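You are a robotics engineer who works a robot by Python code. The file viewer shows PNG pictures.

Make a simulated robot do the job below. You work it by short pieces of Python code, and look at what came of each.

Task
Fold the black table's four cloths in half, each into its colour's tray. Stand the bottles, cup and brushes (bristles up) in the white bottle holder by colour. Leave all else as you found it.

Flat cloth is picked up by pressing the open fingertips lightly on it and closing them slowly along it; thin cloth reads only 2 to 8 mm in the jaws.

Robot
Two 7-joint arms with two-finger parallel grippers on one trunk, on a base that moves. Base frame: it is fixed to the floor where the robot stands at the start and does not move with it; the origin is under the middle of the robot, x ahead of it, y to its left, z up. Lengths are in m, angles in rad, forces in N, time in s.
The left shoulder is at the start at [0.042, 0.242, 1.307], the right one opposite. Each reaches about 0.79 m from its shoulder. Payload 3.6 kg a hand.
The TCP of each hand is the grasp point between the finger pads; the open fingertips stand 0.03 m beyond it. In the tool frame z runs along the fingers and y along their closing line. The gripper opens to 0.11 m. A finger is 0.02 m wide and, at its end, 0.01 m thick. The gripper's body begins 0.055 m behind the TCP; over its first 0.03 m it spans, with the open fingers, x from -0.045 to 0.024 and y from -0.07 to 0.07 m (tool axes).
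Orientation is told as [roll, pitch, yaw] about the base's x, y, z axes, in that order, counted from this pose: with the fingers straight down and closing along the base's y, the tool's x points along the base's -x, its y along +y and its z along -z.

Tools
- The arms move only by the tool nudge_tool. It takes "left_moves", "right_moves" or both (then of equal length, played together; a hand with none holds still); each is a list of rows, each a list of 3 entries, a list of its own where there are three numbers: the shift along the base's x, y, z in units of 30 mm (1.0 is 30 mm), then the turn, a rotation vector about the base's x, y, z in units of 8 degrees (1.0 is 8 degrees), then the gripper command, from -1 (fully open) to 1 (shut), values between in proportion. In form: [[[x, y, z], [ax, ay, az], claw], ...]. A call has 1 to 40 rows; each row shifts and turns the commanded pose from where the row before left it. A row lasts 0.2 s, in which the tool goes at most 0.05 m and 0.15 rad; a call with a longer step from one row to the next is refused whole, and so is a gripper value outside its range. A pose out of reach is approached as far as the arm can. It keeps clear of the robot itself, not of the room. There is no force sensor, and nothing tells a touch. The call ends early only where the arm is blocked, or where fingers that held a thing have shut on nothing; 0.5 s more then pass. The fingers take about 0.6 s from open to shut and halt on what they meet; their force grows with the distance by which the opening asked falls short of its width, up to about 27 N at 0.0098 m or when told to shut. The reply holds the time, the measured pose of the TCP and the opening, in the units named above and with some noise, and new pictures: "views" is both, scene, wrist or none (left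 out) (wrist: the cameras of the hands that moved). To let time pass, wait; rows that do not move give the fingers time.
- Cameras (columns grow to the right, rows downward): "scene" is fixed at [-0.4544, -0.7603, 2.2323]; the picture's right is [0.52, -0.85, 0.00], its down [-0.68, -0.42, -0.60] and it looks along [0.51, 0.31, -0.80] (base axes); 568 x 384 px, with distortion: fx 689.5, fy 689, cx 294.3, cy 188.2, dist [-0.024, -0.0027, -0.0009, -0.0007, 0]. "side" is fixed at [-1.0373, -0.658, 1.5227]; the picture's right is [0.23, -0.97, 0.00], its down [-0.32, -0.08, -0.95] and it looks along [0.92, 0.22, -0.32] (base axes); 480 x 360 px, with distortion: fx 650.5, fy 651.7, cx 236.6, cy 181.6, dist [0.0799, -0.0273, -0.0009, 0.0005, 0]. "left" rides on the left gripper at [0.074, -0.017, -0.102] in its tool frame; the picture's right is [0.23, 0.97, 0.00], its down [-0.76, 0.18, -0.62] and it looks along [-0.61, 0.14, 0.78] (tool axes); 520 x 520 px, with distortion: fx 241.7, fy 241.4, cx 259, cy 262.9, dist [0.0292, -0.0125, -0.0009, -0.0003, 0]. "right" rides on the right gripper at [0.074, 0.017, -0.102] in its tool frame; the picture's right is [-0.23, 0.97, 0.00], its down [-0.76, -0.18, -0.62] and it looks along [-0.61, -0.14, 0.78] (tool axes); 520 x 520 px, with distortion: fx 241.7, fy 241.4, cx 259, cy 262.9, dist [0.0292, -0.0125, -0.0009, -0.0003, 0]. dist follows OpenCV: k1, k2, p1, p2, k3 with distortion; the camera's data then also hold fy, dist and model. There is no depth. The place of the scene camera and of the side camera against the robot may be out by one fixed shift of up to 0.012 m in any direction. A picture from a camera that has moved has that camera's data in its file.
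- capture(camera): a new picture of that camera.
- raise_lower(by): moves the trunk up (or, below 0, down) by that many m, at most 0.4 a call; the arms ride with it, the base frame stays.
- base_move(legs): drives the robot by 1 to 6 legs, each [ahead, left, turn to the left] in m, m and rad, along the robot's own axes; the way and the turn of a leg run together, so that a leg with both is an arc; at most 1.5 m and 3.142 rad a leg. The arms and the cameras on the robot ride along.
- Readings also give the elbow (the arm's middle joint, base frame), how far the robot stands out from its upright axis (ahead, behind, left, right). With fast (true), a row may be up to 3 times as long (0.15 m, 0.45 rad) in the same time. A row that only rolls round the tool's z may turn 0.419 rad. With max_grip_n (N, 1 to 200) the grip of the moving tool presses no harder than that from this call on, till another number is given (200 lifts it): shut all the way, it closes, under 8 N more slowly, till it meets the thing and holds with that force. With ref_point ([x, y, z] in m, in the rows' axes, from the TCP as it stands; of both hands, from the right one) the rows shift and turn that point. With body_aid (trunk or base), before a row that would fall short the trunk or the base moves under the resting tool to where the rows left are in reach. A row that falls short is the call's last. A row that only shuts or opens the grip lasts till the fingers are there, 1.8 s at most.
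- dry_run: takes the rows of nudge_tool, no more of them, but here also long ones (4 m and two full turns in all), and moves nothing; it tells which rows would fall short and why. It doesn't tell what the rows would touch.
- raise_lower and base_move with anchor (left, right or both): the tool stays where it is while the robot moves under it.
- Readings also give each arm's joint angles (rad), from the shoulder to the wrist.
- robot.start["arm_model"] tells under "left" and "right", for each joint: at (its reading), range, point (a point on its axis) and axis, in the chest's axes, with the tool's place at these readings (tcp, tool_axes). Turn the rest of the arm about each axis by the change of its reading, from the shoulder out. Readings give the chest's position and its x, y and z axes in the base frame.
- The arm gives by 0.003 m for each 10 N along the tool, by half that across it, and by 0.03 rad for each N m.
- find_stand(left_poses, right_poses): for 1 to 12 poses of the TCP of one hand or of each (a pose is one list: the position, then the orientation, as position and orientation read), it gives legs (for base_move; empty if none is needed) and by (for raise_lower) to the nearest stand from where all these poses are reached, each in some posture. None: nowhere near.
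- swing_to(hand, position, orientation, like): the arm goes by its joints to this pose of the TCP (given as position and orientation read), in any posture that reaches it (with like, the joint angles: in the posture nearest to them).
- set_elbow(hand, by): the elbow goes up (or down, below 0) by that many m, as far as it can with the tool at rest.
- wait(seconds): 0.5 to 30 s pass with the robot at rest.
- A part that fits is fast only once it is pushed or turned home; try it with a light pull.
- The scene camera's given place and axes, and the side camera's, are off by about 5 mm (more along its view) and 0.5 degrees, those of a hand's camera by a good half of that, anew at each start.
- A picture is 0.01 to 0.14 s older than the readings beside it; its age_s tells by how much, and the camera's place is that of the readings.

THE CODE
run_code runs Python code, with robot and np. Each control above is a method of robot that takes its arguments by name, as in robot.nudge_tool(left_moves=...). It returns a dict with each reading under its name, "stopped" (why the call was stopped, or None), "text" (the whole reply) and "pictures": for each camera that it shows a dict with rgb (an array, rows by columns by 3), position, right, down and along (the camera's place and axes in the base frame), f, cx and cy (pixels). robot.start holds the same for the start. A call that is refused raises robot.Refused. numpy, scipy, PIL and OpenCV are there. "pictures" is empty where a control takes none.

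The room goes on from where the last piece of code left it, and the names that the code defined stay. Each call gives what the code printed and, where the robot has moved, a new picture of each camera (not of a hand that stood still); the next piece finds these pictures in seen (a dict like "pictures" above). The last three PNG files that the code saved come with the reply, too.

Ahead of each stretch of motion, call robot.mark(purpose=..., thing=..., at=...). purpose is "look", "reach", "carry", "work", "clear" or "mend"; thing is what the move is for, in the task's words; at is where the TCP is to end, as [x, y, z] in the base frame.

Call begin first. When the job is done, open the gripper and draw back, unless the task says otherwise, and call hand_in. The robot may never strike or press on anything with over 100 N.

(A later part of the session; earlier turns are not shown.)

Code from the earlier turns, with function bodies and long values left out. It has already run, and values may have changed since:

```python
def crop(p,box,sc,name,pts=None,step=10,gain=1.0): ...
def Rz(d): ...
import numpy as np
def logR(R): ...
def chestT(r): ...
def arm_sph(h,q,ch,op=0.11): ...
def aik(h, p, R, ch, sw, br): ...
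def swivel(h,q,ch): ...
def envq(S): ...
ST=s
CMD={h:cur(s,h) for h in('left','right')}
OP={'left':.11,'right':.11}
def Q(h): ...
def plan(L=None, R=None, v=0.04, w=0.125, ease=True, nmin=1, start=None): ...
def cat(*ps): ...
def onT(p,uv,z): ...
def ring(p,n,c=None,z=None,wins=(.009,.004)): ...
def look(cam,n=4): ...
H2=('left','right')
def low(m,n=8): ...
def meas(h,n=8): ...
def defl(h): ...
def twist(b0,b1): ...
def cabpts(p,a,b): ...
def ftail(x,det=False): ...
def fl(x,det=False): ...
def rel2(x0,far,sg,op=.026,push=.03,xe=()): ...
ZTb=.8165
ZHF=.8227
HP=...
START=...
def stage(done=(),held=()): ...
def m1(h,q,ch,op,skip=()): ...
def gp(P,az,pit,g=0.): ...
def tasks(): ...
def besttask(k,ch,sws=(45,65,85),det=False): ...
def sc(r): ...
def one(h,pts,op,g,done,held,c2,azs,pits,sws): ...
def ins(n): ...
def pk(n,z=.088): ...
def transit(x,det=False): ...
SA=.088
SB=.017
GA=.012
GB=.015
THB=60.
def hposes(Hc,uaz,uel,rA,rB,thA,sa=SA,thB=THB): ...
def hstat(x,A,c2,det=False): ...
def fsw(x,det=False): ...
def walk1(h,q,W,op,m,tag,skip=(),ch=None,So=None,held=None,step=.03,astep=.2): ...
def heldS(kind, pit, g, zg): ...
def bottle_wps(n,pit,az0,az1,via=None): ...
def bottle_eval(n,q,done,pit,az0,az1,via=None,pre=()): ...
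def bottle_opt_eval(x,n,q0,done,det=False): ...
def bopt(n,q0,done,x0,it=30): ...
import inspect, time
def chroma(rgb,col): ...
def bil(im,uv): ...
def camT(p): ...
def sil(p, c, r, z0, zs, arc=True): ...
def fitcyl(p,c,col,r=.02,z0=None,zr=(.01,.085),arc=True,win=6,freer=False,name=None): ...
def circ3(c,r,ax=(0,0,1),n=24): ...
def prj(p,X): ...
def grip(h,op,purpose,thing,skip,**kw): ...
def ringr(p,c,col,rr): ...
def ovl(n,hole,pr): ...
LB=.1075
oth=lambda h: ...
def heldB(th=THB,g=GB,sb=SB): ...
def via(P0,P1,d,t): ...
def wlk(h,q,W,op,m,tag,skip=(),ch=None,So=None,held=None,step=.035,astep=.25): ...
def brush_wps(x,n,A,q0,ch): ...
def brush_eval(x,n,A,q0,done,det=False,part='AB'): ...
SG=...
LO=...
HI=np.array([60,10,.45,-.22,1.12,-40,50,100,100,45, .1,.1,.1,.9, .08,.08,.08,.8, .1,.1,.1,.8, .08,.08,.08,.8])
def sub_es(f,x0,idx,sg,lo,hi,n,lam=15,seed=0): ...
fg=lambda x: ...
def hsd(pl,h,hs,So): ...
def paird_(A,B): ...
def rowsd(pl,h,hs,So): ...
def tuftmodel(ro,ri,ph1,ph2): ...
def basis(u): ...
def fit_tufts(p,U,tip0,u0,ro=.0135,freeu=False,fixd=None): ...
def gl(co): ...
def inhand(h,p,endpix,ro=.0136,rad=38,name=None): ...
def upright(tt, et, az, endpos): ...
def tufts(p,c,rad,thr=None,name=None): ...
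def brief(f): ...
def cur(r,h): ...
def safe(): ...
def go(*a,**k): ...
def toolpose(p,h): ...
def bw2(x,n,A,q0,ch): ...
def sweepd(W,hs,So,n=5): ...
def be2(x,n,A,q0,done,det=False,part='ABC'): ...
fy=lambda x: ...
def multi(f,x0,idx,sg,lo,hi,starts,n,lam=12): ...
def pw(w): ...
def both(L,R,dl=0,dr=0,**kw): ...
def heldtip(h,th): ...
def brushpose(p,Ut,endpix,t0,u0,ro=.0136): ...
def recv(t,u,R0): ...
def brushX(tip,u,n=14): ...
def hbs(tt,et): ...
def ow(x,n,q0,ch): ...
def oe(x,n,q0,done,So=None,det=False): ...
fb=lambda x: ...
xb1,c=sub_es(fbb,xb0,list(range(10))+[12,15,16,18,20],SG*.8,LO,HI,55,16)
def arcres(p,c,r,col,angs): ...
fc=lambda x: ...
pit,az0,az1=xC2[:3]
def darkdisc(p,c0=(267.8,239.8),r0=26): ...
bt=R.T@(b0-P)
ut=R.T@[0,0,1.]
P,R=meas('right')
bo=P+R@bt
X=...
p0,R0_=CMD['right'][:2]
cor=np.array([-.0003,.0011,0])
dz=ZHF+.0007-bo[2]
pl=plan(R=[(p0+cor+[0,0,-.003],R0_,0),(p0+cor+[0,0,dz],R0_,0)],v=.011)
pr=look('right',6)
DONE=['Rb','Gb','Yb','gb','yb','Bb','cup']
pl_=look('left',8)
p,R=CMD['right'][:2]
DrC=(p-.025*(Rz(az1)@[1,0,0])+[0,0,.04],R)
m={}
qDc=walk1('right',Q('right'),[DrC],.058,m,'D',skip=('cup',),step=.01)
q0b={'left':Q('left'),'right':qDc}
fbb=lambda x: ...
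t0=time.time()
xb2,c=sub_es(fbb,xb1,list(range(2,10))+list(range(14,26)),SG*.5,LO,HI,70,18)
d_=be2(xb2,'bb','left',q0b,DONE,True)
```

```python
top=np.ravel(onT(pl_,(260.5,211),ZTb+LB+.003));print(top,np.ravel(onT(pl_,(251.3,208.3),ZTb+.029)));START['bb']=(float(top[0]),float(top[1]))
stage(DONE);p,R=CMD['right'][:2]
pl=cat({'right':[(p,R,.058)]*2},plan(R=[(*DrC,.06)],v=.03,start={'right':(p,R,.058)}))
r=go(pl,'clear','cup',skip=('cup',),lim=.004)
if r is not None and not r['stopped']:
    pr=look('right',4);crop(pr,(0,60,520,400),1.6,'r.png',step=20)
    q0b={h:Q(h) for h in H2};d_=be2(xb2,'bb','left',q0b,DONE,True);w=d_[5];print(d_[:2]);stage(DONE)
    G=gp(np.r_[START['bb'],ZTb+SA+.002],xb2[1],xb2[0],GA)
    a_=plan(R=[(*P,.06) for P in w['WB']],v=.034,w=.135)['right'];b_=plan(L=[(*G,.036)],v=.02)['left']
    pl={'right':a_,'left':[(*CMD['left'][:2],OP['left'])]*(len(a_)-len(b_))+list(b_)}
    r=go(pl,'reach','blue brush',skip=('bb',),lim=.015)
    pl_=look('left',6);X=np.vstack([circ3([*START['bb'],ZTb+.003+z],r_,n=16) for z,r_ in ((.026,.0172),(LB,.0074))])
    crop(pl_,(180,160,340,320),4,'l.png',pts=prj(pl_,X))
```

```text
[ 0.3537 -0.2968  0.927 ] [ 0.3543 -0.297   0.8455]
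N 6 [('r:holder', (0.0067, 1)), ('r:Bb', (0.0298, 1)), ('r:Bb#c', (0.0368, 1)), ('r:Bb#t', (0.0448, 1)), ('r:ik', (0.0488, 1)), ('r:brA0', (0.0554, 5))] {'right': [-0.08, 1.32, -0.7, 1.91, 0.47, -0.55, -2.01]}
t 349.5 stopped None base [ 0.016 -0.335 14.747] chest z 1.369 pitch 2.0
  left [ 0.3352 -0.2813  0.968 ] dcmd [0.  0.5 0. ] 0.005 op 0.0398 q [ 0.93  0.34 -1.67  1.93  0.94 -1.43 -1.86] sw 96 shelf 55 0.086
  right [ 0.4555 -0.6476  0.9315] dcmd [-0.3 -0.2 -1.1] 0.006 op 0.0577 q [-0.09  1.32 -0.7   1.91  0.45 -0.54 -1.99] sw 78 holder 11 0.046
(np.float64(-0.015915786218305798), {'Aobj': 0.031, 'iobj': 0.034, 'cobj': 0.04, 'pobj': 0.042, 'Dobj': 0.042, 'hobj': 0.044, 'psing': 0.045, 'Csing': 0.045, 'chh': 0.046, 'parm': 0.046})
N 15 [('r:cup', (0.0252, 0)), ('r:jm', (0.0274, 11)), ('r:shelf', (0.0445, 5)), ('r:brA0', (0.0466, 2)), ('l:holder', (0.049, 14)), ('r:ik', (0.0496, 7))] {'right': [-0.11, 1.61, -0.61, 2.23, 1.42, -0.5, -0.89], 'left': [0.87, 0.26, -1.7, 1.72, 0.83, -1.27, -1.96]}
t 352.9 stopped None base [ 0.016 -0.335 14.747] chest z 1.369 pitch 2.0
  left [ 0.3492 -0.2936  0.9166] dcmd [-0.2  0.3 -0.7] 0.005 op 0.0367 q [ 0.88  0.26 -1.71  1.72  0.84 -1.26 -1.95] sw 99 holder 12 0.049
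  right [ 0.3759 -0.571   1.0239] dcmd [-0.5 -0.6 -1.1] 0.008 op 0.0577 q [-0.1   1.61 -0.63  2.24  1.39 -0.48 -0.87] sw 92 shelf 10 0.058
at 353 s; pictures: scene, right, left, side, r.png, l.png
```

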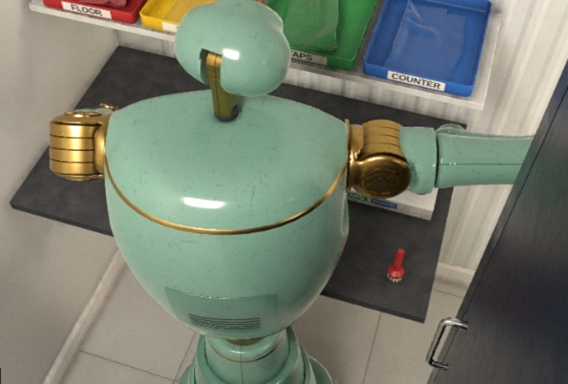

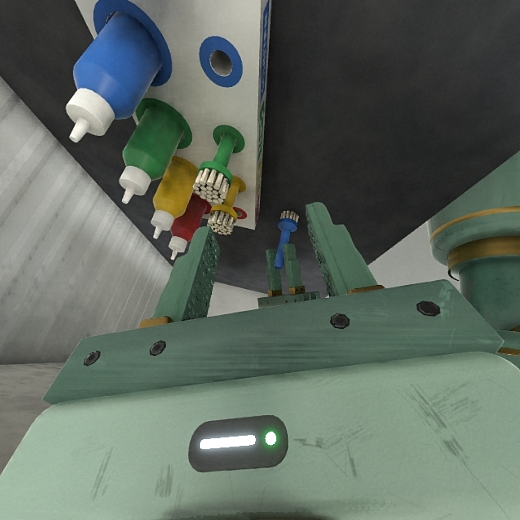

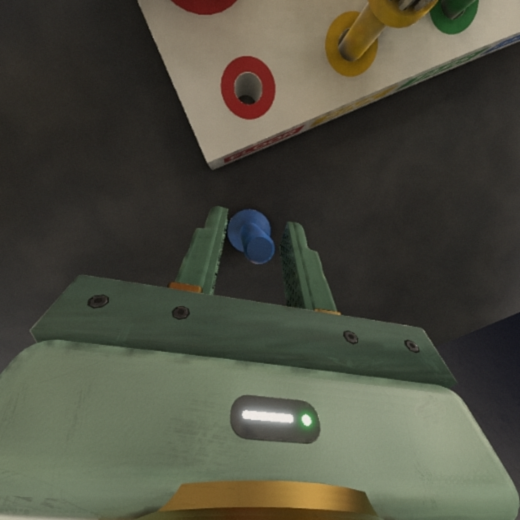

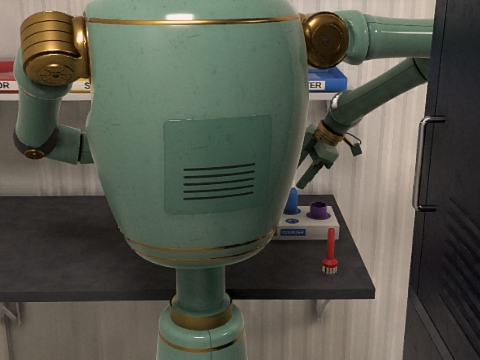

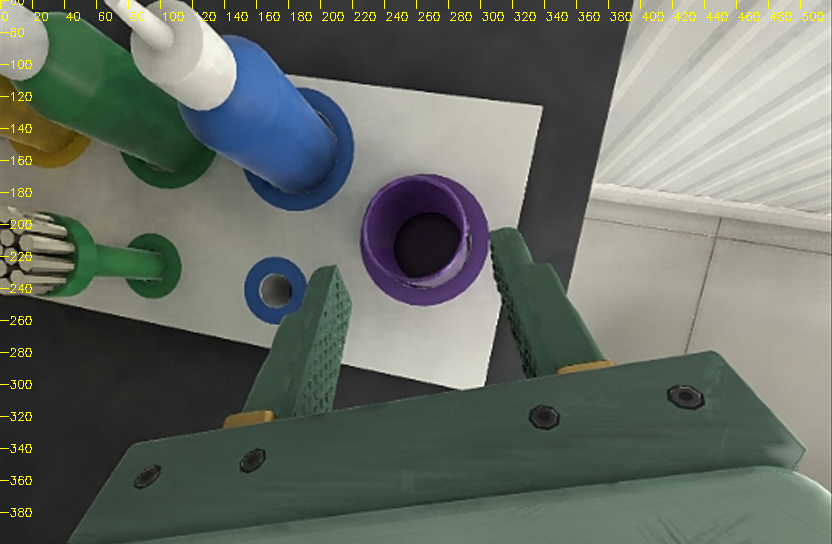

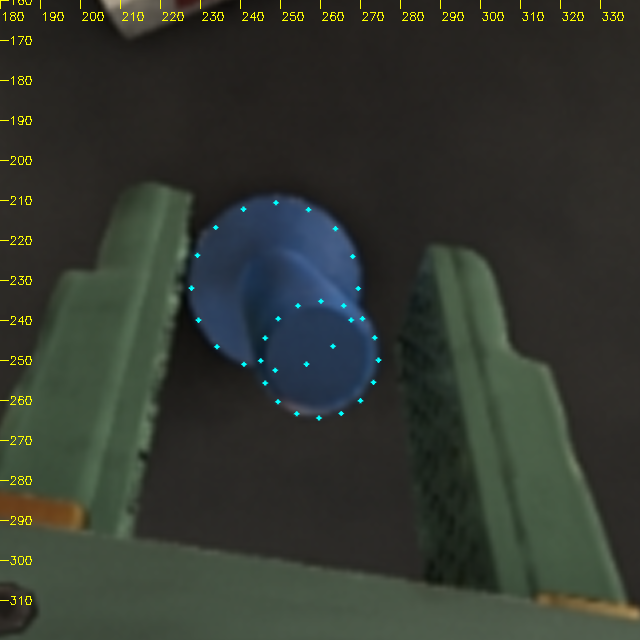

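```python
r=grip('left',0,'reach','blue brush',('bb',),max_grip_n=15)
stage(DONE,['bb']);ch=chestT(ST);So=arm_sph('right',Q('right'),ch,.06);hs=heldS('brush',xb2[0],GA,SA)
Lf=(G[0]+[-.004,0,.028],G[1]);pl=plan(L=[(*Lf,0)]+[(*P,0) for P in w['WL']],v=.035,w=.135)
m={};wlk('left',Q('left'),pl['left'],.016,m,'C',held=hs,ch=ch,So=So,step=.015,astep=.08);m.pop('_J');print(low(m,6));dd_=rowsd(pl,'left',hs,So);print(dd_)
print('head-env',[round(float(envq(np.c_[x[0]+hs[:,:3]@x[1].T,hs[:,3]]).min()),3) for x in pl['left']])
if .013<ST['left_opening']<.017 and dd_.min()>.012 and min(m.values())>.02:
    r=go(pl,'carry','blue brush',lim=.015)
    pr=look('right',8);tip,uA=heldtip('left',xb2[0])
    crop(pr,(200,130,330,280),6.5,'r.png',pts=prj(pr,brushX(tip,uA)),step=5)
    Ut=tufts(pr,prj(pr,tip)[0],30);Ut=tufts(pr,Ut.mean(0),28,name='t.png')
```

```text
N 1 [('l:ik', (0.0499, 0)), ('l:holder', (0.0562, 0)), ('l:jm', (0.0664, 0)), ('l:chest', (0.0986, 0)), ('l:yb', (0.1125, 0)), ('l:shelf', (0.1168, 0))] {'left': [0.88, 0.26, -1.71, 1.72, 0.83, -1.26, -1.95]}
t 354.1 stopped None base [ 0.016 -0.335 14.747] chest z 1.369 pitch 2.0
  left [ 0.3495 -0.2934  0.917 ] dcmd [ 0.   0.5 -0.3] 0.007 op 0.0152 q [ 0.88  0.26 -1.71  1.72  0.84 -1.27 -1.95] sw 99 holder 12 0.053
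  right [ 0.3759 -0.571   1.0239] dcmd [-0.5 -0.6 -1.1] 0.005 op 0.0577 q [-0.1   1.61 -0.63  2.24  1.39 -0.48 -0.88] sw 92 shelf 10 0.058
{'Csing': 0.044, 'Cobj': 0.049, 'Cch': 0.051, 'Cheld': 0.052, 'Chh': 0.058, 'Chand': 0.08}
[0.255 0.252 0.251 0.248 0.242 0.231 0.218 0.205 0.19  0.176 0.161 0.145 0.128 0.111 0.094 0.078 0.063 0.05  0.04  0.036 0.033]
head-env [0.009, 0.02, 0.021, 0.022, 0.024, 0.027, 0.031, 0.036, 0.041, 0.047, 0.053, 0.06, 0.068, 0.076, 0.077, 0.077, 0.078, 0.081, 0.084, 0.087, 0.089]
N 21 [('l:jm', (0.0419, 20)), ('l:chest', (0.0458, 20)), ('l:gb', (0.0459, 20)), ('l:ik', (0.0493, 18)), ('l:yb', (0.0563, 16)), ('l:gb#t', (0.0693, 20))] {'left': [0.38, 0.02, -1.15, 1.35, 1.29, -0.49, -1.16]}
t 358.7 stopped None base [ 0.016 -0.335 14.747] chest z 1.369 pitch 1.9
  left [ 0.3685 -0.4538  0.9612] dcmd [ 0.1 -0.3 -0.1] 0.004 op 0.0152 q [ 0.39  0.02 -1.16  1.35  1.3  -0.49 -1.16] sw 62 table 55 0.083
  right [ 0.376  -0.5711  1.0238] dcmd [-0.4 -0.7 -1.2] 0.005 op 0.0577 q [-0.1   1.61 -0.63  2.24  1.39 -0.48 -0.88] sw 92 shelf 10 0.058
at 359 s; pictures: scene, left, side, r.png, t.png
```

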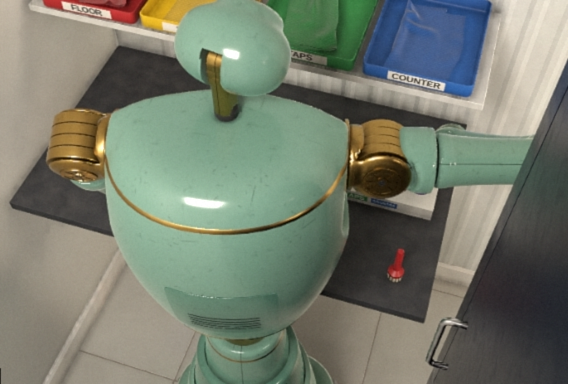

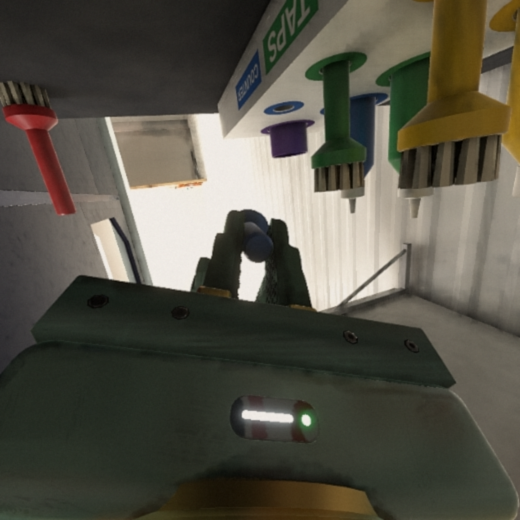

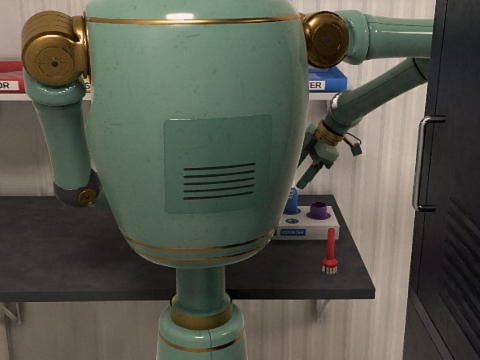

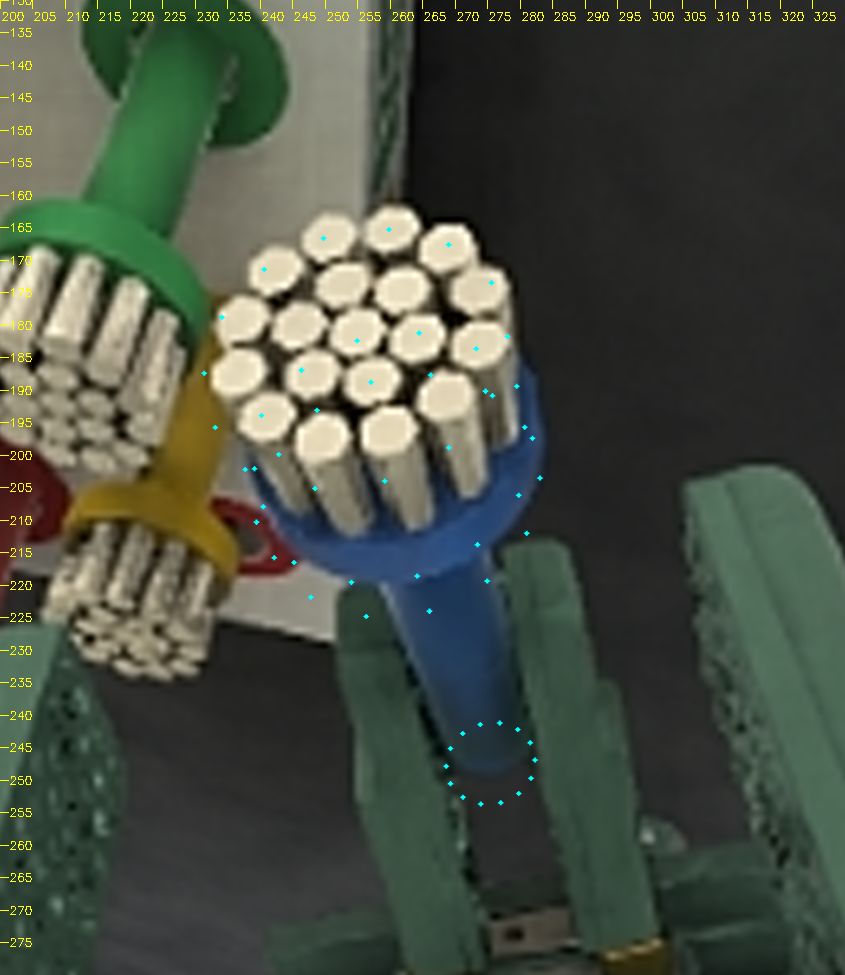

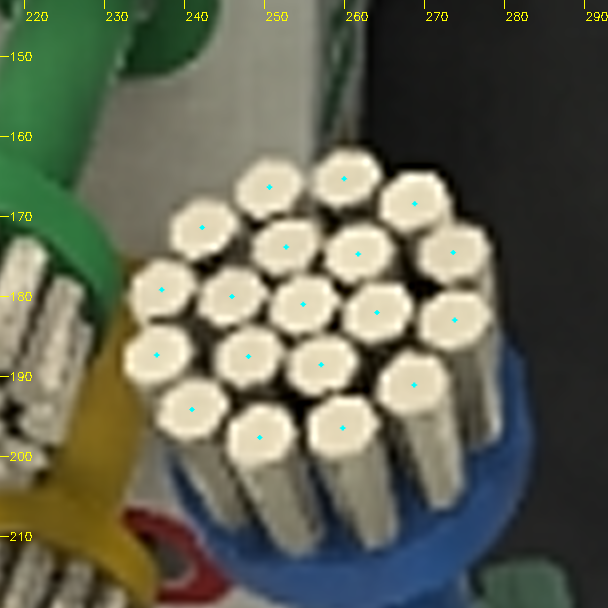

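```python
t_,u_=brushpose(pr,Ut,(275,242.8),tip,uA)
crop(pr,(215,150,305,260),7,'r0.png',pts=prj(pr,brushX(t_,u_)))
PB2=recv(t_,u_,w['PB'][1]);PB2=(PB2[0]+PB2[1]@np.array([-.001,0,.002]),PB2[1]);print(PB2[0]-w['PB'][0],np.degrees(logR(PB2[1]@w['PB'][1].T)))
if np.linalg.norm(PB2[0]-w['PB'][0])<.012:
    pl=plan(R=[(*PB2,.052)],v=.022)
    r=go(pl,'reach','blue brush',lim=.012)
    pr=look('right',8);print(defl('right'))
    crop(pr,(180,170,340,330),5.5,'r.png',pts=prj(pr,brushX(t_,u_)))
```

```text
dtip [ 0.3  0.4 -3.4] dend [ 1.5  0.5 -5.6] du [-0.7 -0.1  1.2] rms 0.15 dist 0.1796 0.1771
[ 0.0002  0.0017 -0.0044] [-1.1253 -0.3302 -0.8564]
N 5 [('r:jm', (0.0292, 0)), ('r:gb', (0.0322, 4)), ('pair', (0.0414, 4)), ('r:ik', (0.0491, 2)), ('r:shelf', (0.0533, 1)), ('r:gb#t', (0.0603, 4))] {'right': [-0.04, 1.28, -0.64, 2.11, 1.25, -0.74, -0.78]}
t 360.1 stopped None base [ 0.016 -0.335 14.747] chest z 1.369 pitch 2.0
  left [ 0.3683 -0.4534  0.9611] dcmd [-0.   0.  -0.2] 0.007 op 0.0152 q [ 0.39  0.02 -1.16  1.35  1.3  -0.49 -1.16] sw 62 table 55 0.082
  right [ 0.3871 -0.5392  0.9684] dcmd [ 0.1 -0.7 -1.4] 0.006 op 0.0519 q [-0.07  1.27 -0.61  2.11  1.25 -0.74 -0.79] sw 75 shelf 10 0.058
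(array([-0.264 , -0.0175, -1.4397]), array([ 4.2781, -1.9328, -3.6009]))
at 360 s; pictures: scene, right, side, r0.png, r.png
```

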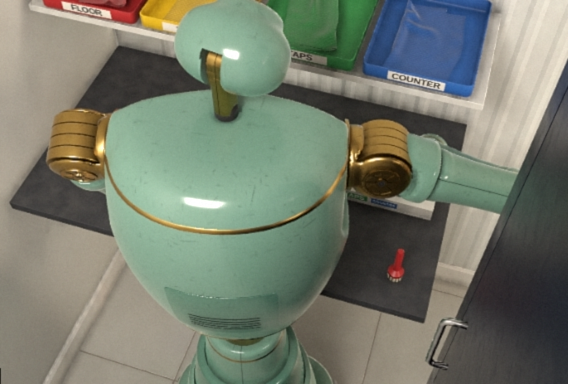

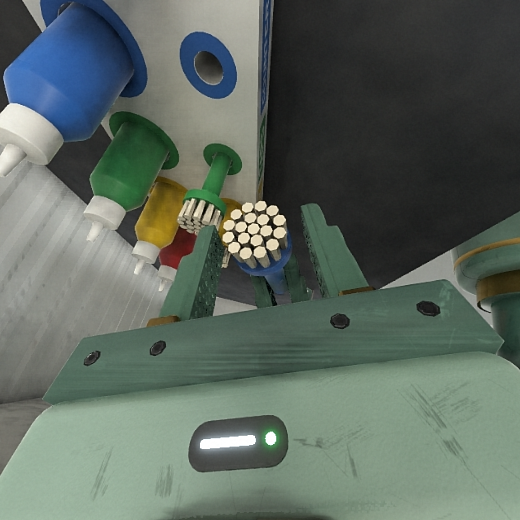

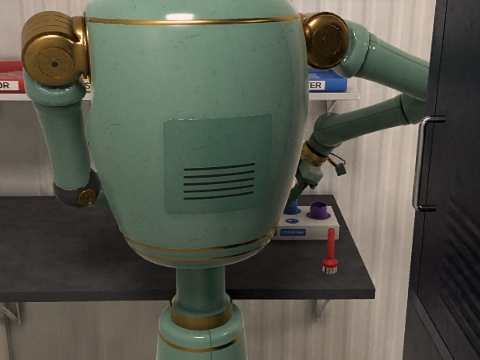

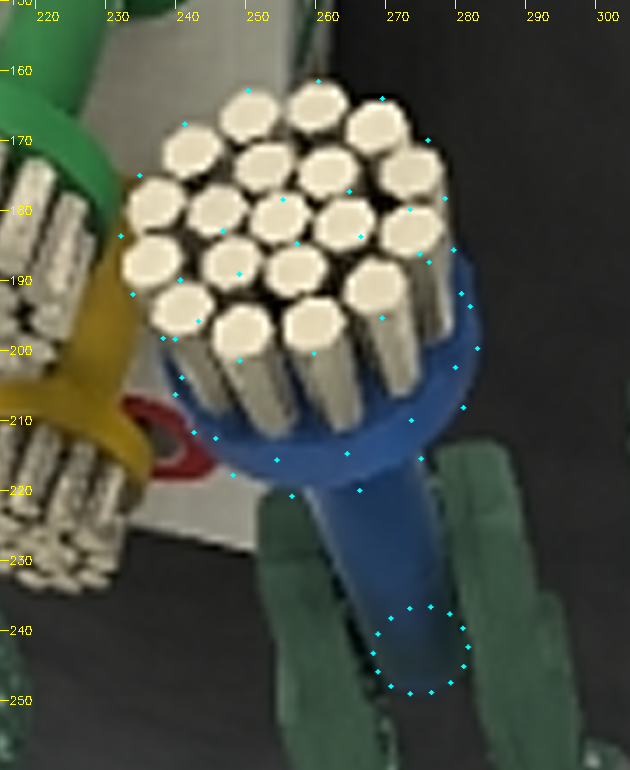

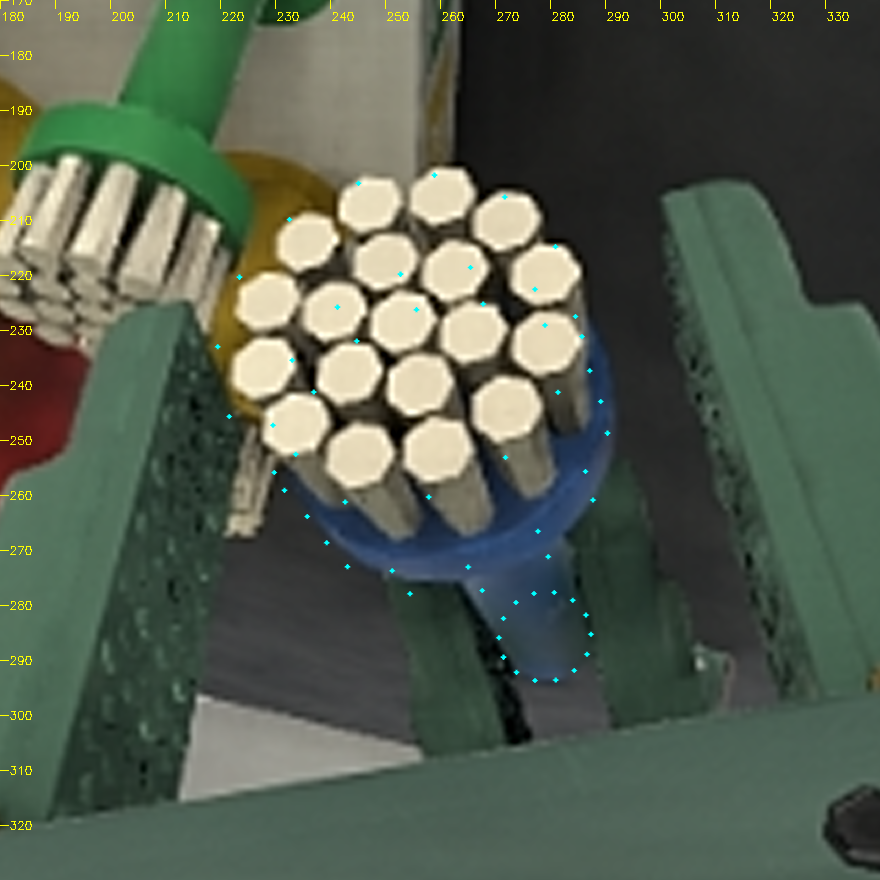

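```python
r=grip('right',0,'reach','blue brush',(),max_grip_n=15);print(defl('left'),defl('right'))
if .032<ST['right_opening']<.037:
    p,R=CMD['left'][:2];RA2=(p-.045*R[:,2]-.025*uA,R)
    pl=cat({'left':[(p,R,.036)]*2},plan(L=[(*RA2,.045)],v=.035,start={'left':(p,R,.036)}))
    r=go(pl,'clear','blue brush',lim=.012)
pr=look('right',8);crop(pr,(200,180,320,310),7,'r.png',step=5,gain=1.3)
```

```text
N 1 [('pair', (0.0362, 0)), ('r:jm', (0.04, 0)), ('r:gb', (0.0445, 0)), ('r:ik', (0.0486, 0)), ('r:shelf', (0.0566, 0)), ('r:gb#t', (0.0679, 0))] {'right': [-0.06, 1.27, -0.61, 2.11, 1.26, -0.75, -0.79]}
t 361.5 stopped None base [ 0.016 -0.335 14.747] chest z 1.369 pitch 2.0
  left [ 0.3684 -0.4535  0.9609] dcmd [ 0.  -0.1 -0.4] 0.006 op 0.0152 q [ 0.39  0.02 -1.16  1.35  1.3  -0.49 -1.16] sw 62 table 55 0.083
  right [ 0.3872 -0.539   0.9689] dcmd [ 0.1 -0.5 -0.9] 0.004 op 0.0343 q [-0.06  1.27 -0.61  2.11  1.25 -0.74 -0.78] sw 75 shelf 10 0.058
(array([ 0.0422, -0.7247,  0.2425]), array([ 1.0322,  2.1088, -4.5496])) (array([-0.3238,  0.214 , -0.8475]), array([ 0.7849, -1.7475, -3.2033]))
N 6 [('l:gb', (0.0365, 1)), ('pair', (0.0385, 0)), ('l:jm', (0.0421, 1)), ('l:chest', (0.0464, 0)), ('l:ik', (0.049, 3)), ('l:yb', (0.0491, 3))] {'left': [0.35, 0.23, -1.12, 1.61, 1.3, -0.54, -1.08]}
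t 363.3 stopped None base [ 0.016 -0.335 14.747] chest z 1.369 pitch 2.0
  left [ 0.3459 -0.3899  0.9751] dcmd [-0.3  0.3 -0.2] 0.003 op 0.0437 q [ 0.34  0.23 -1.11  1.61  1.3  -0.56 -1.08] sw 61 table 55 0.096
  right [ 0.3873 -0.539   0.9687] dcmd [ 0.2 -0.5 -1.1] 0.004 op 0.0343 q [-0.06  1.27 -0.61  2.11  1.25 -0.75 -0.78] sw 75 shelf 10 0.058
at 363 s; pictures: scene, right, left, side, r.png
```

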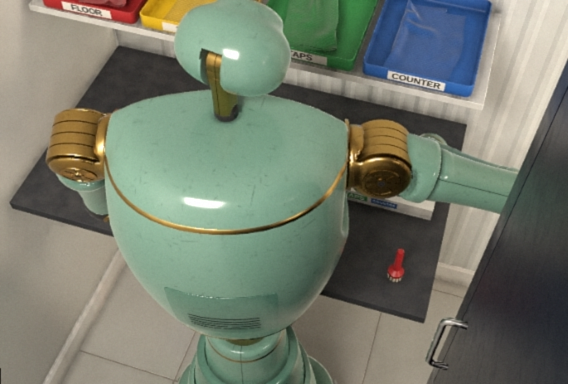

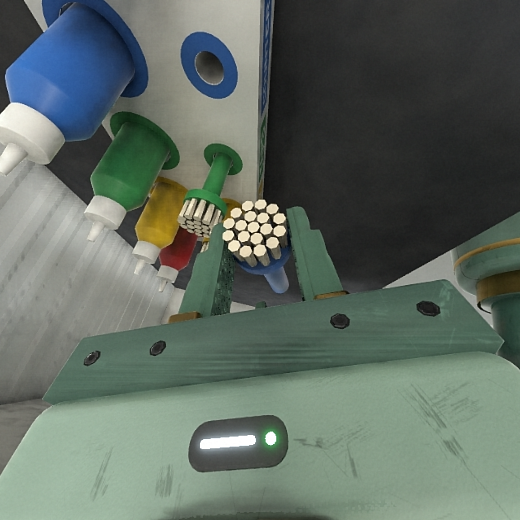

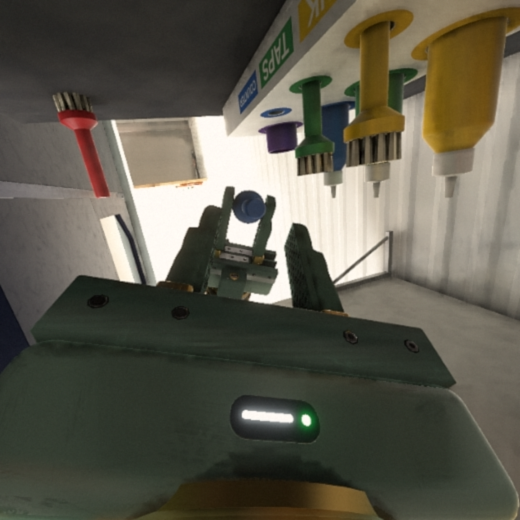

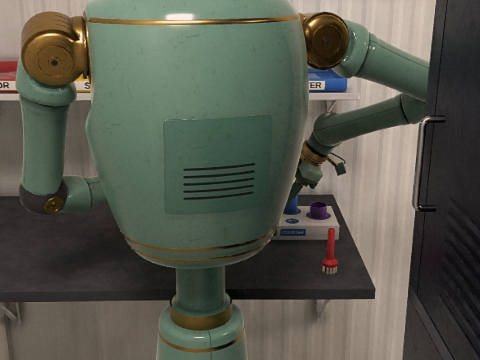

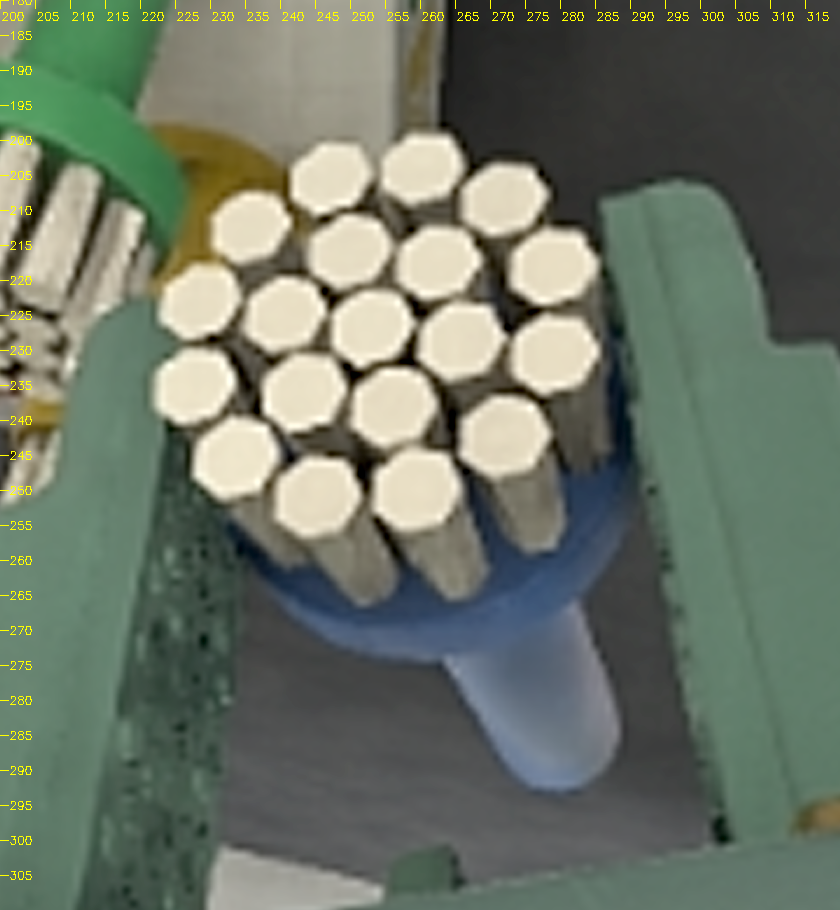

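```python
tt,et=inhand('right',pr,(280.3,284.7),name='r0.png')
azI=xb2[9];hv=upright(tt,et,azI,[*HP['b'],.857+.010]);c0=CMD['right'][:2]
stage(DONE,['bb']);ch=chestT(ST);So=arm_sph('left',Q('left'),ch,.045);hb=hbs(tt,et);vC=via(c0,hv,xb2[22:25]+[0,0,.005],xb2[25])
pl=plan(R=[(*vC,0),(*hv,0)],v=.035,w=.135)
m={};wlk('right',Q('right'),pl['right'],.035,m,'c',held=hb,ch=ch,So=So,step=.015,astep=.08);m.pop('_J');dd_=rowsd(pl,'right',hb,So);print(low(m,6),dd_);print([np.round(x[0]+x[1]@et,3).tolist() for x in pl['right']])
if dd_.min()>.015 and min(m.values())>.02 and abs(tt[2]-.0065)<.005:
    r=go(pl,'carry','blue brush',lim=.015)
    pr=look('right',8);pl_=look('left',8);print(defl('right'))
    P,R=meas('right');en=P+R@et;print(en,(R@(tt-et)/LB).round(3),ring(pr,'b'))
    X=np.vstack([circ3(en,.0076,n=12),circ3([*HP['b'],.857],.0183,n=24),circ3([*HP['b'],.857],.0095,n=16)])
    crop(pr,(245,255,320,315),10,'r.png',pts=prj(pr,X),step=5,gain=1.3);crop(pl_,(235,85,315,165),9,'l.png',pts=prj(pl_,X),step=5)
```

```text
tip [15.4  0.2  6.2] end [-78.4   1.   58.7] theta 60.8 ytilt -0.4 rms 0.13
{'chh': 0.024, 'cobj': 0.039, 'cheld': 0.047, 'cjm': 0.049, 'carm': 0.053, 'csing': 0.073} [0.041 0.045 0.053 0.062 0.073 0.084 0.096 0.108 0.121 0.134 0.137 0.14  0.143 0.145 0.146]
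[[0.368, -0.447, 0.947], [0.366, -0.453, 0.94], [0.365, -0.46, 0.931], [0.366, -0.469, 0.922], [0.368, -0.478, 0.914], [0.372, -0.487, 0.905], [0.377, -0.496, 0.898], [0.383, -0.505, 0.891], [0.39, -0.515, 0.885], [0.399, -0.524, 0.88], [0.409, -0.534, 0.875], [0.42, -0.543, 0.872], [0.433, -0.551, 0.869], [0.443, -0.558, 0.867], [0.448, -0.561, 0.867]]
N 15 [('r:jm', (0.0247, 7)), ('r:gb', (0.0449, 0)), ('r:Bb#c', (0.0454, 14)), ('r:Bb', (0.0478, 14)), ('r:ik', (0.0495, 2)), ('r:Bb#t', (0.0522, 14))] {'right': [-0.08, 1.04, -0.88, 2.1, -0.32, -1.25, -1.03]}
t 366.7 stopped None base [ 0.016 -0.335 14.747] chest z 1.369 pitch 2.0
  left [ 0.3459 -0.3906  0.9752] dcmd [-0.4 -0.4 -0.1] 0.004 op 0.0437 q [ 0.34  0.22 -1.11  1.61  1.3  -0.56 -1.08] sw 61 table 55 0.096
  right [ 0.4348 -0.5613  0.9634] dcmd [-0.7 -0.3 -0.7] 0.002 op 0.0343 q [-0.08  1.03 -0.88  2.1  -0.32 -1.25 -1.03] sw 71 cab 2 0.074
(array([-0.3541, -0.2549, -0.4367]), array([ 1.6469, -2.4535, -1.7644]))
[ 0.4483 -0.5607  0.8666] [-0.002 -0.002  1.   ] (array([ 0.4501, -0.5606,  0.857 ]), np.float64(0.01837196938438166), 49)
at 367 s; pictures: scene, right, side, r0.png, r.png, l.png
```

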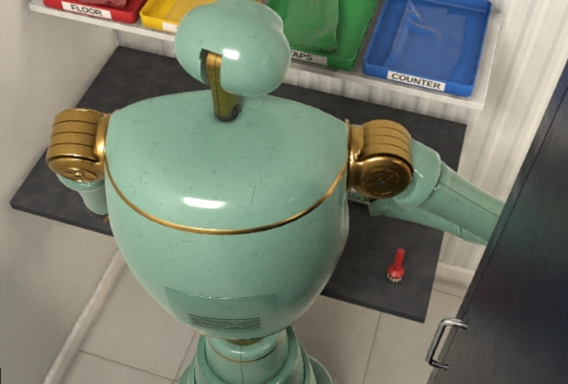

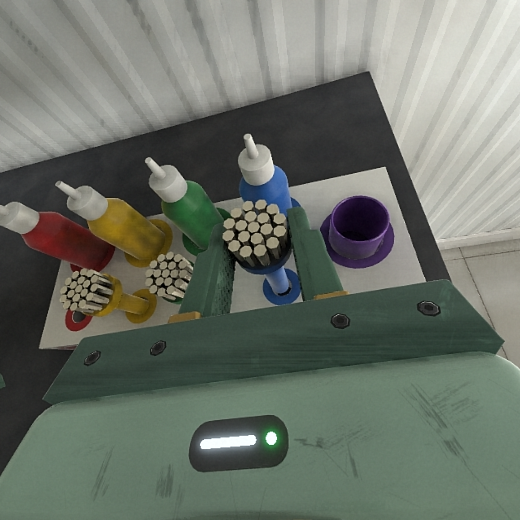

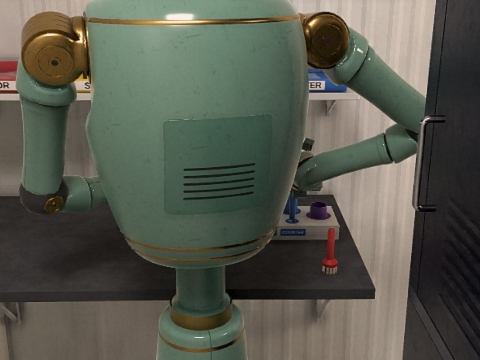

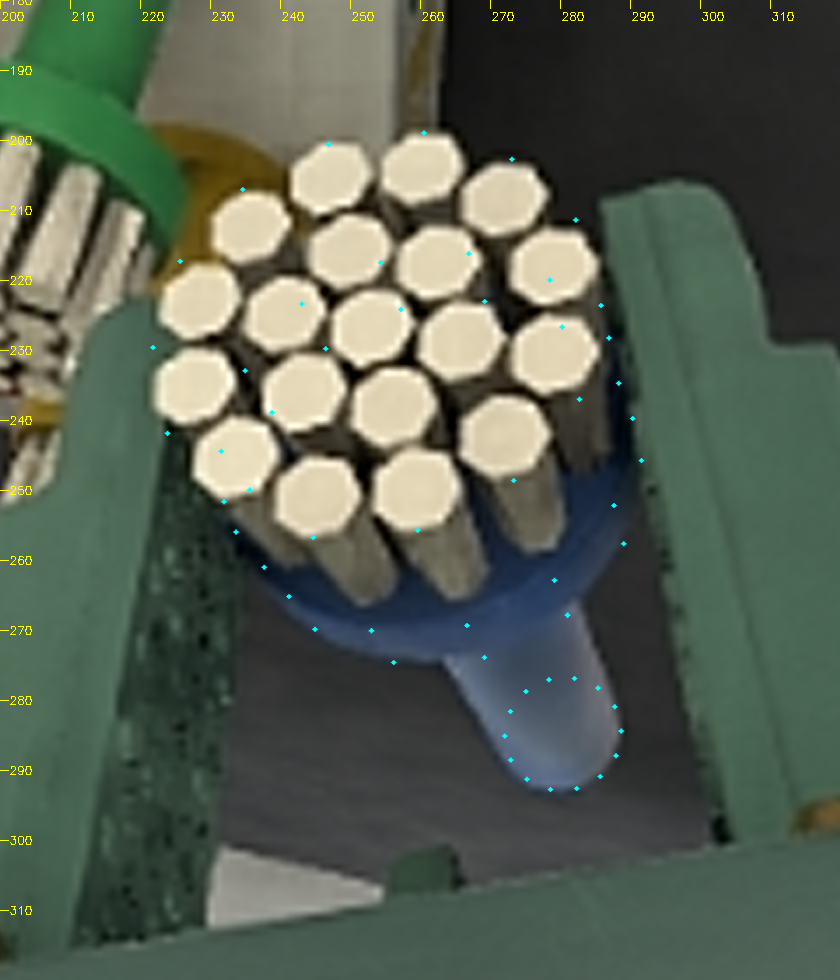

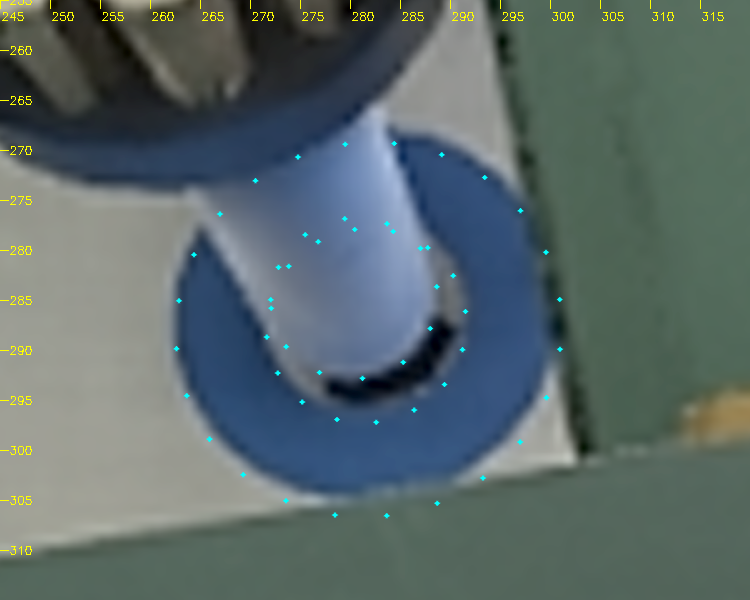

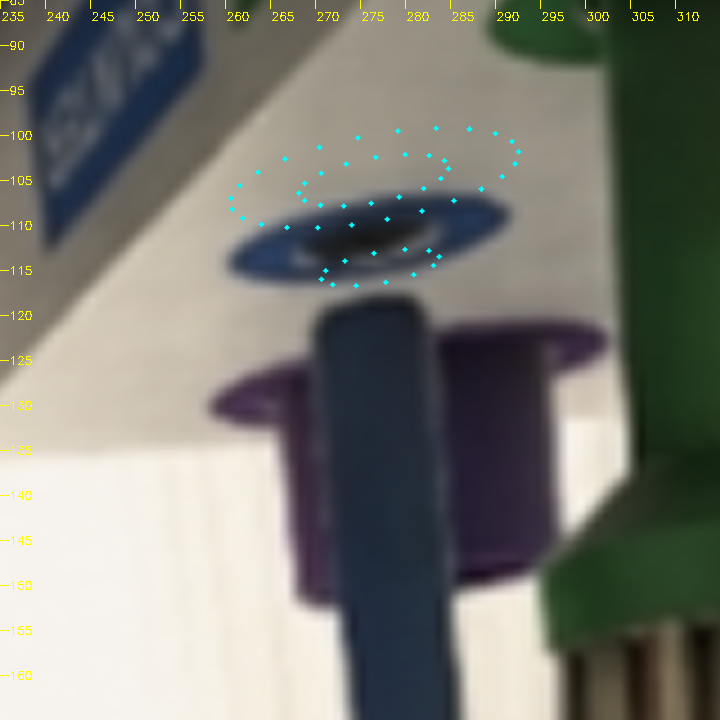

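```python
p0,R0_=CMD['right'][:2];cor=np.array([.0012,.0001,0]);dz=ZHF+.0012-en[2]
pl=plan(R=[(p0+cor+[0,0,-.003],R0_,0),(p0+cor+[0,0,dz],R0_,0)],v=.011)
r=go(pl,'carry','blue brush',lim=.012)
pr=look('right',6);pl_=look('left',6);print(defl('right'))
crop(pr,(200,180,320,310),5,'r.png',gain=1.3);crop(pl_,(235,85,335,185),6,'l.png',step=5)
DONE=['Rb','Gb','Yb','gb','yb','Bb','cup','bb'];HP['b']=(.4495,-.5606)
p,R=CMD['right'][:2];DrB=(p-.04*(Rz(azI)@[1,0,0])+[0,-.002,.035],R)
stage(DONE);m={};qD=walk1('right',Q('right'),[DrB],.05,m,'D',skip=('bb',),step=.01);print(low(m,4));ch=chestT(ST);print(np.degrees(swivel('right',qD,ch)))
stage(DONE,['rb'])
for pit_ in (5,15,25,35):
    for az in (-60,-30,0,30,60,90):
        o=[]
        for sw in (60,70,80,90,100):
            G_=gp(np.r_[START['rb'],ZTb+SA],az,pit_,GA);mm=1;kk=None
            for P_ in (G_,(G_[0]-.045*G_[1][:,2]+[0,0,.012],G_[1])):
                q=aik('right',*P_,ch,np.radians(sw),-1)
                if q is None:mm=-1;kk='no';break
                m=m1('right',q,ch,.04);k=min(m,key=m.get)
                if m[k]<mm:mm,kk=m[k],k
            o.append('%s %.3f'%(kk,mm))
        print(pit_,az,o)
stage(DONE)
```

```text
N 6 [('r:Bb', (0.036, 4)), ('r:holder', (0.0421, 5)), ('r:Bb#c', (0.043, 1)), ('r:gb', (0.0432, 4)), ('r:jm', (0.0434, 0)), ('r:cup', (0.0496, 5))] {'right': [-0.06, 0.95, -0.92, 1.93, -0.43, -1.17, -0.98]}
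t 368.4 stopped None base [ 0.016 -0.335 14.747] chest z 1.369 pitch 1.9
  left [ 0.3457 -0.3906  0.9753] dcmd [-0.6 -0.3 -0. ] 0.004 op 0.0437 q [ 0.34  0.22 -1.11  1.61  1.3  -0.56 -1.08] sw 61 table 55 0.096
  right [ 0.436  -0.5612  0.922 ] dcmd [-0.6 -0.3  0.6] 0.007 op 0.0343 q [-0.06  0.95 -0.92  1.93 -0.44 -1.17 -0.98] sw 69 holder 24 0.043
(array([-0.219 , -0.1861,  0.683 ]), array([ 0.9551, -6.9035, -3.1556]))
{'Dobj': 0.028, 'Djm': 0.057, 'Darm': 0.059, 'Dhand': 0.071}
71.26022763036543
5 -60 ['arm -0.003', 'jm 0.000', 'jm 0.000', 'jm 0.000', 'jm -0.034']
5 -30 ['arm -0.010', 'jm -0.001', 'jm -0.001', 'jm -0.001', 'jm -0.059']
5 0 ['arm -0.015', 'jm 0.000', 'jm 0.000', 'jm -0.235', 'jm -0.078']
5 30 ['arm -0.018', 'jm -0.006', 'jm -0.029', 'jm -0.235', 'jm -0.046']
5 60 ['arm -0.018', 'jm -0.012', 'jm -0.044', 'jm -0.231', 'jm -0.026']
5 90 ['arm -0.014', 'jm -0.007', 'jm -0.041', 'jm -0.225', 'jm -0.024']
15 -60 ['jm -0.004', 'jm -0.004', 'jm -0.004', 'jm -0.004', 'jm -0.004']
15 -30 ['arm -0.019', 'jm -0.007', 'jm -0.007', 'jm -0.007', 'jm -0.007']
15 0 ['arm -0.030', 'jm -0.009', 'jm -0.005', 'jm -0.005', 'jm -0.074']
15 30 ['jm -0.036', 'jm -0.055', 'jm -0.097', 'jm -0.263', 'jm -0.015']
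15 60 ['jm -0.042', 'jm -0.070', 'jm -0.125', 'jm -0.252', 'jm -0.050']
15 90 ['jm -0.025', 'jm -0.054', 'jm -0.109', 'jm -0.234', 'jm -0.057']
25 -60 ['jm -0.001', 'jm -0.001', 'jm -0.001', 'jm -0.001', 'jm -0.001']
25 -30 ['arm -0.031', 'jm -0.006', 'jm -0.006', 'jm -0.006', 'jm -0.006']
25 0 ['arm -0.041', 'jm -0.008', 'jm -0.001', 'jm -0.001', 'jm -0.020']
25 30 ['jm -0.062', 'jm -0.081', 'jm -0.121', 'jm -0.290', 'jm -0.014']
25 60 ['jm -0.071', 'jm -0.103', 'jm -0.161', 'jm -0.272', 'jm -0.074']
25 90 ['jm -0.044', 'jm -0.077', 'jm -0.135', 'jm -0.243', 'jm -0.084']
35 -60 ['arm -0.004', 'jm 0.010', 'jm 0.010', 'jm 0.010', 'jm 0.010']
35 -30 ['arm -0.048', 'arm -0.001', 'jm 0.004', 'jm 0.004', 'jm 0.004']
35 0 ['arm -0.053', 'arm -0.006', 'jm 0.010', 'jm 0.010', 'jm 0.010']
35 30 ['jm -0.068', 'jm -0.080', 'jm -0.102', 'jm -0.012', 'jm -0.049']
35 60 ['jm -0.082', 'jm -0.112', 'jm -0.170', 'jm -0.290', 'jm -0.064']
35 90 ['jm -0.048', 'jm -0.080', 'jm -0.139', 'jm -0.253', 'jm -0.076']
at 368 s; pictures: scene, right, side, r.png, l.png
```

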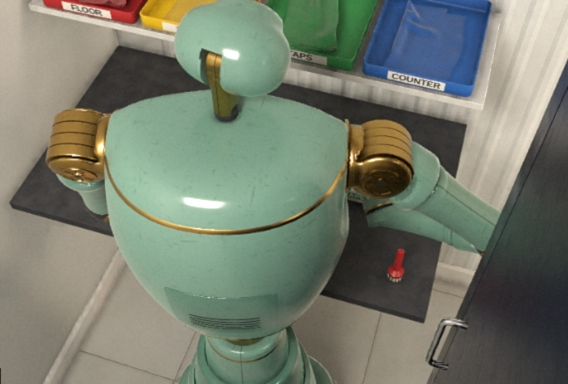

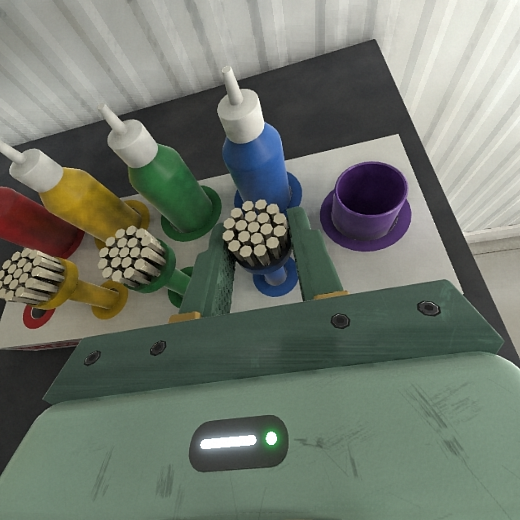

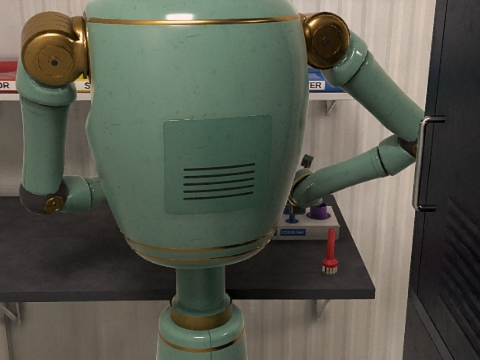

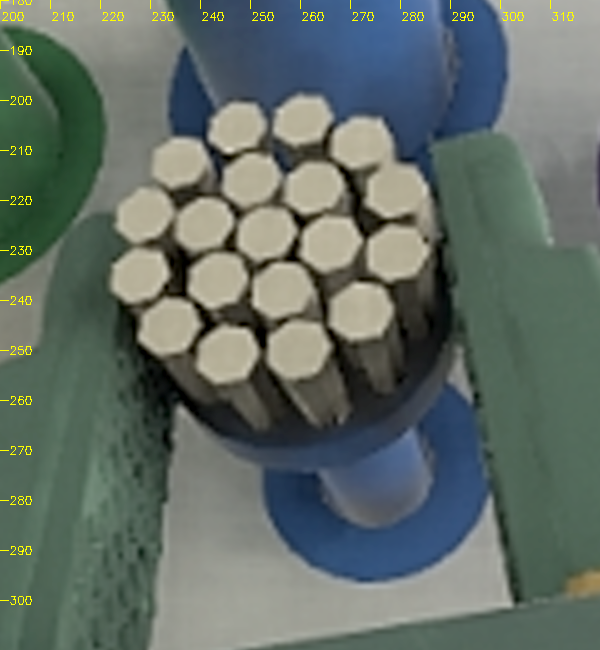

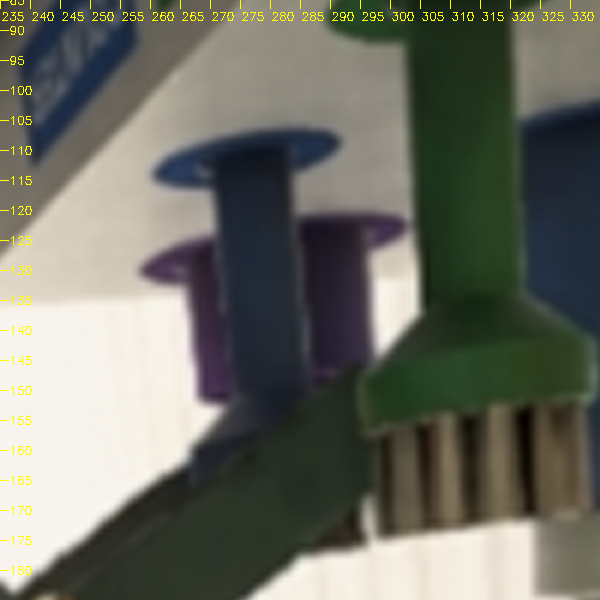

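```python
print(ST['trunk travel left (down, up)']);stage(DONE,['rb'])
def scan(h,pits,azs,sws,ch,up=.03):
    for pit_ in pits:
        for az in azs:
            o=[]
            for sw in sws:
                G_=gp(np.r_[START['rb'],ZTb+SA],az,pit_,GA);mm=1;kk=None
                for P_ in (G_,(G_[0]-.04*(Rz(az)@[1,0,0])+[0,0,.015],G_[1]),(G_[0]+[0,0,up],G_[1])):
                    q=aik(h,*P_,ch,np.radians(sw),-1)
                    if q is None:mm=-1;kk='no';break
                    m=m1(h,q,ch,.04);k=min(m,key=m.get)
                    if m[k]<mm:mm,kk=m[k],k
                o.append('%s %.3f'%(kk,mm))
            if max(float(x.split()[1]) for x in o)>.012:print(h,pit_,az,o)
scan('left',(25,35,45,55,65),(-110,-95,-80,-65),(60,80,100,120),ch)
scan('right',(25,35,45,55,65),(-90,-60,-30,0,30,60,120),(60,70,80,95,110),ch)
stage(DONE)
for az in (-10,0,10,20,30):
    o=[]
    for sw in (45,60,75):
        E=gp(np.r_[HP['r'],ZHF+LB-SB],az,THB,GB);q=aik('right',*E,ch,np.radians(sw),-1);m=m1('right',q,ch,.05);k=min(m,key=m.get);o.append((k,round(float(m[k]),3)))
    print('right inserts',az,o)
```

```text
[-0.482, 0.281]
right 25 -90 ['jm 0.022', 'jm 0.022', 'jm 0.022', 'jm 0.022', 'jm 0.022']
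right 25 120 ['arm 0.003', 'jm 0.014', 'jm -0.006', 'jm -0.045', 'jm -0.072']
right 35 -90 ['no -1.000', 'jm -0.034', 'jm 0.015', 'jm 0.033', 'jm 0.033']
right 35 -30 ['arm -0.053', 'arm -0.008', 'jm 0.015', 'jm 0.015', 'jm 0.015']
right 35 0 ['arm -0.057', 'arm -0.012', 'jm 0.020', 'jm 0.020', 'jm -0.016']
right 35 120 ['arm 0.011', 'jm 0.026', 'jm 0.016', 'jm -0.073', 'jm -0.080']
right 45 -90 ['no -1.000', 'no -1.000', 'no -1.000', 'jm -0.016', 'jm 0.047']
right 45 0 ['arm -0.067', 'arm -0.023', 'arm 0.004', 'jm 0.032', 'jm 0.008']
right 45 120 ['arm 0.022', 'arm 0.041', 'jm 0.050', 'jm -0.005', 'jm -0.079']
right 55 0 ['arm -0.075', 'arm -0.036', 'arm -0.013', 'arm 0.020', 'jm 0.027']
right 55 120 ['arm 0.035', 'jm 0.029', 'jm 0.010', 'jm -0.024', 'jm -0.043']
right 65 0 ['arm -0.082', 'arm -0.047', 'arm -0.024', 'arm 0.006', 'arm 0.033']
right 65 60 ['arm -0.018', 'jm 0.012', 'arm 0.034', 'arm 0.034', 'jm -0.038']
right inserts -10 [('obj', 0.026), ('obj', 0.026), ('obj', 0.026)]
right inserts 0 [('obj', 0.026), ('obj', 0.027), ('obj', 0.027)]
right inserts 10 [('obj', 0.024), ('obj', 0.024), ('obj', 0.024)]
right inserts 20 [('obj', 0.021), ('obj', 0.021), ('obj', 0.021)]
right inserts 30 [('obj', 0.015), ('obj', 0.015), ('obj', 0.016)]
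at 368 s; pictures: none, as the robot has not moved
```

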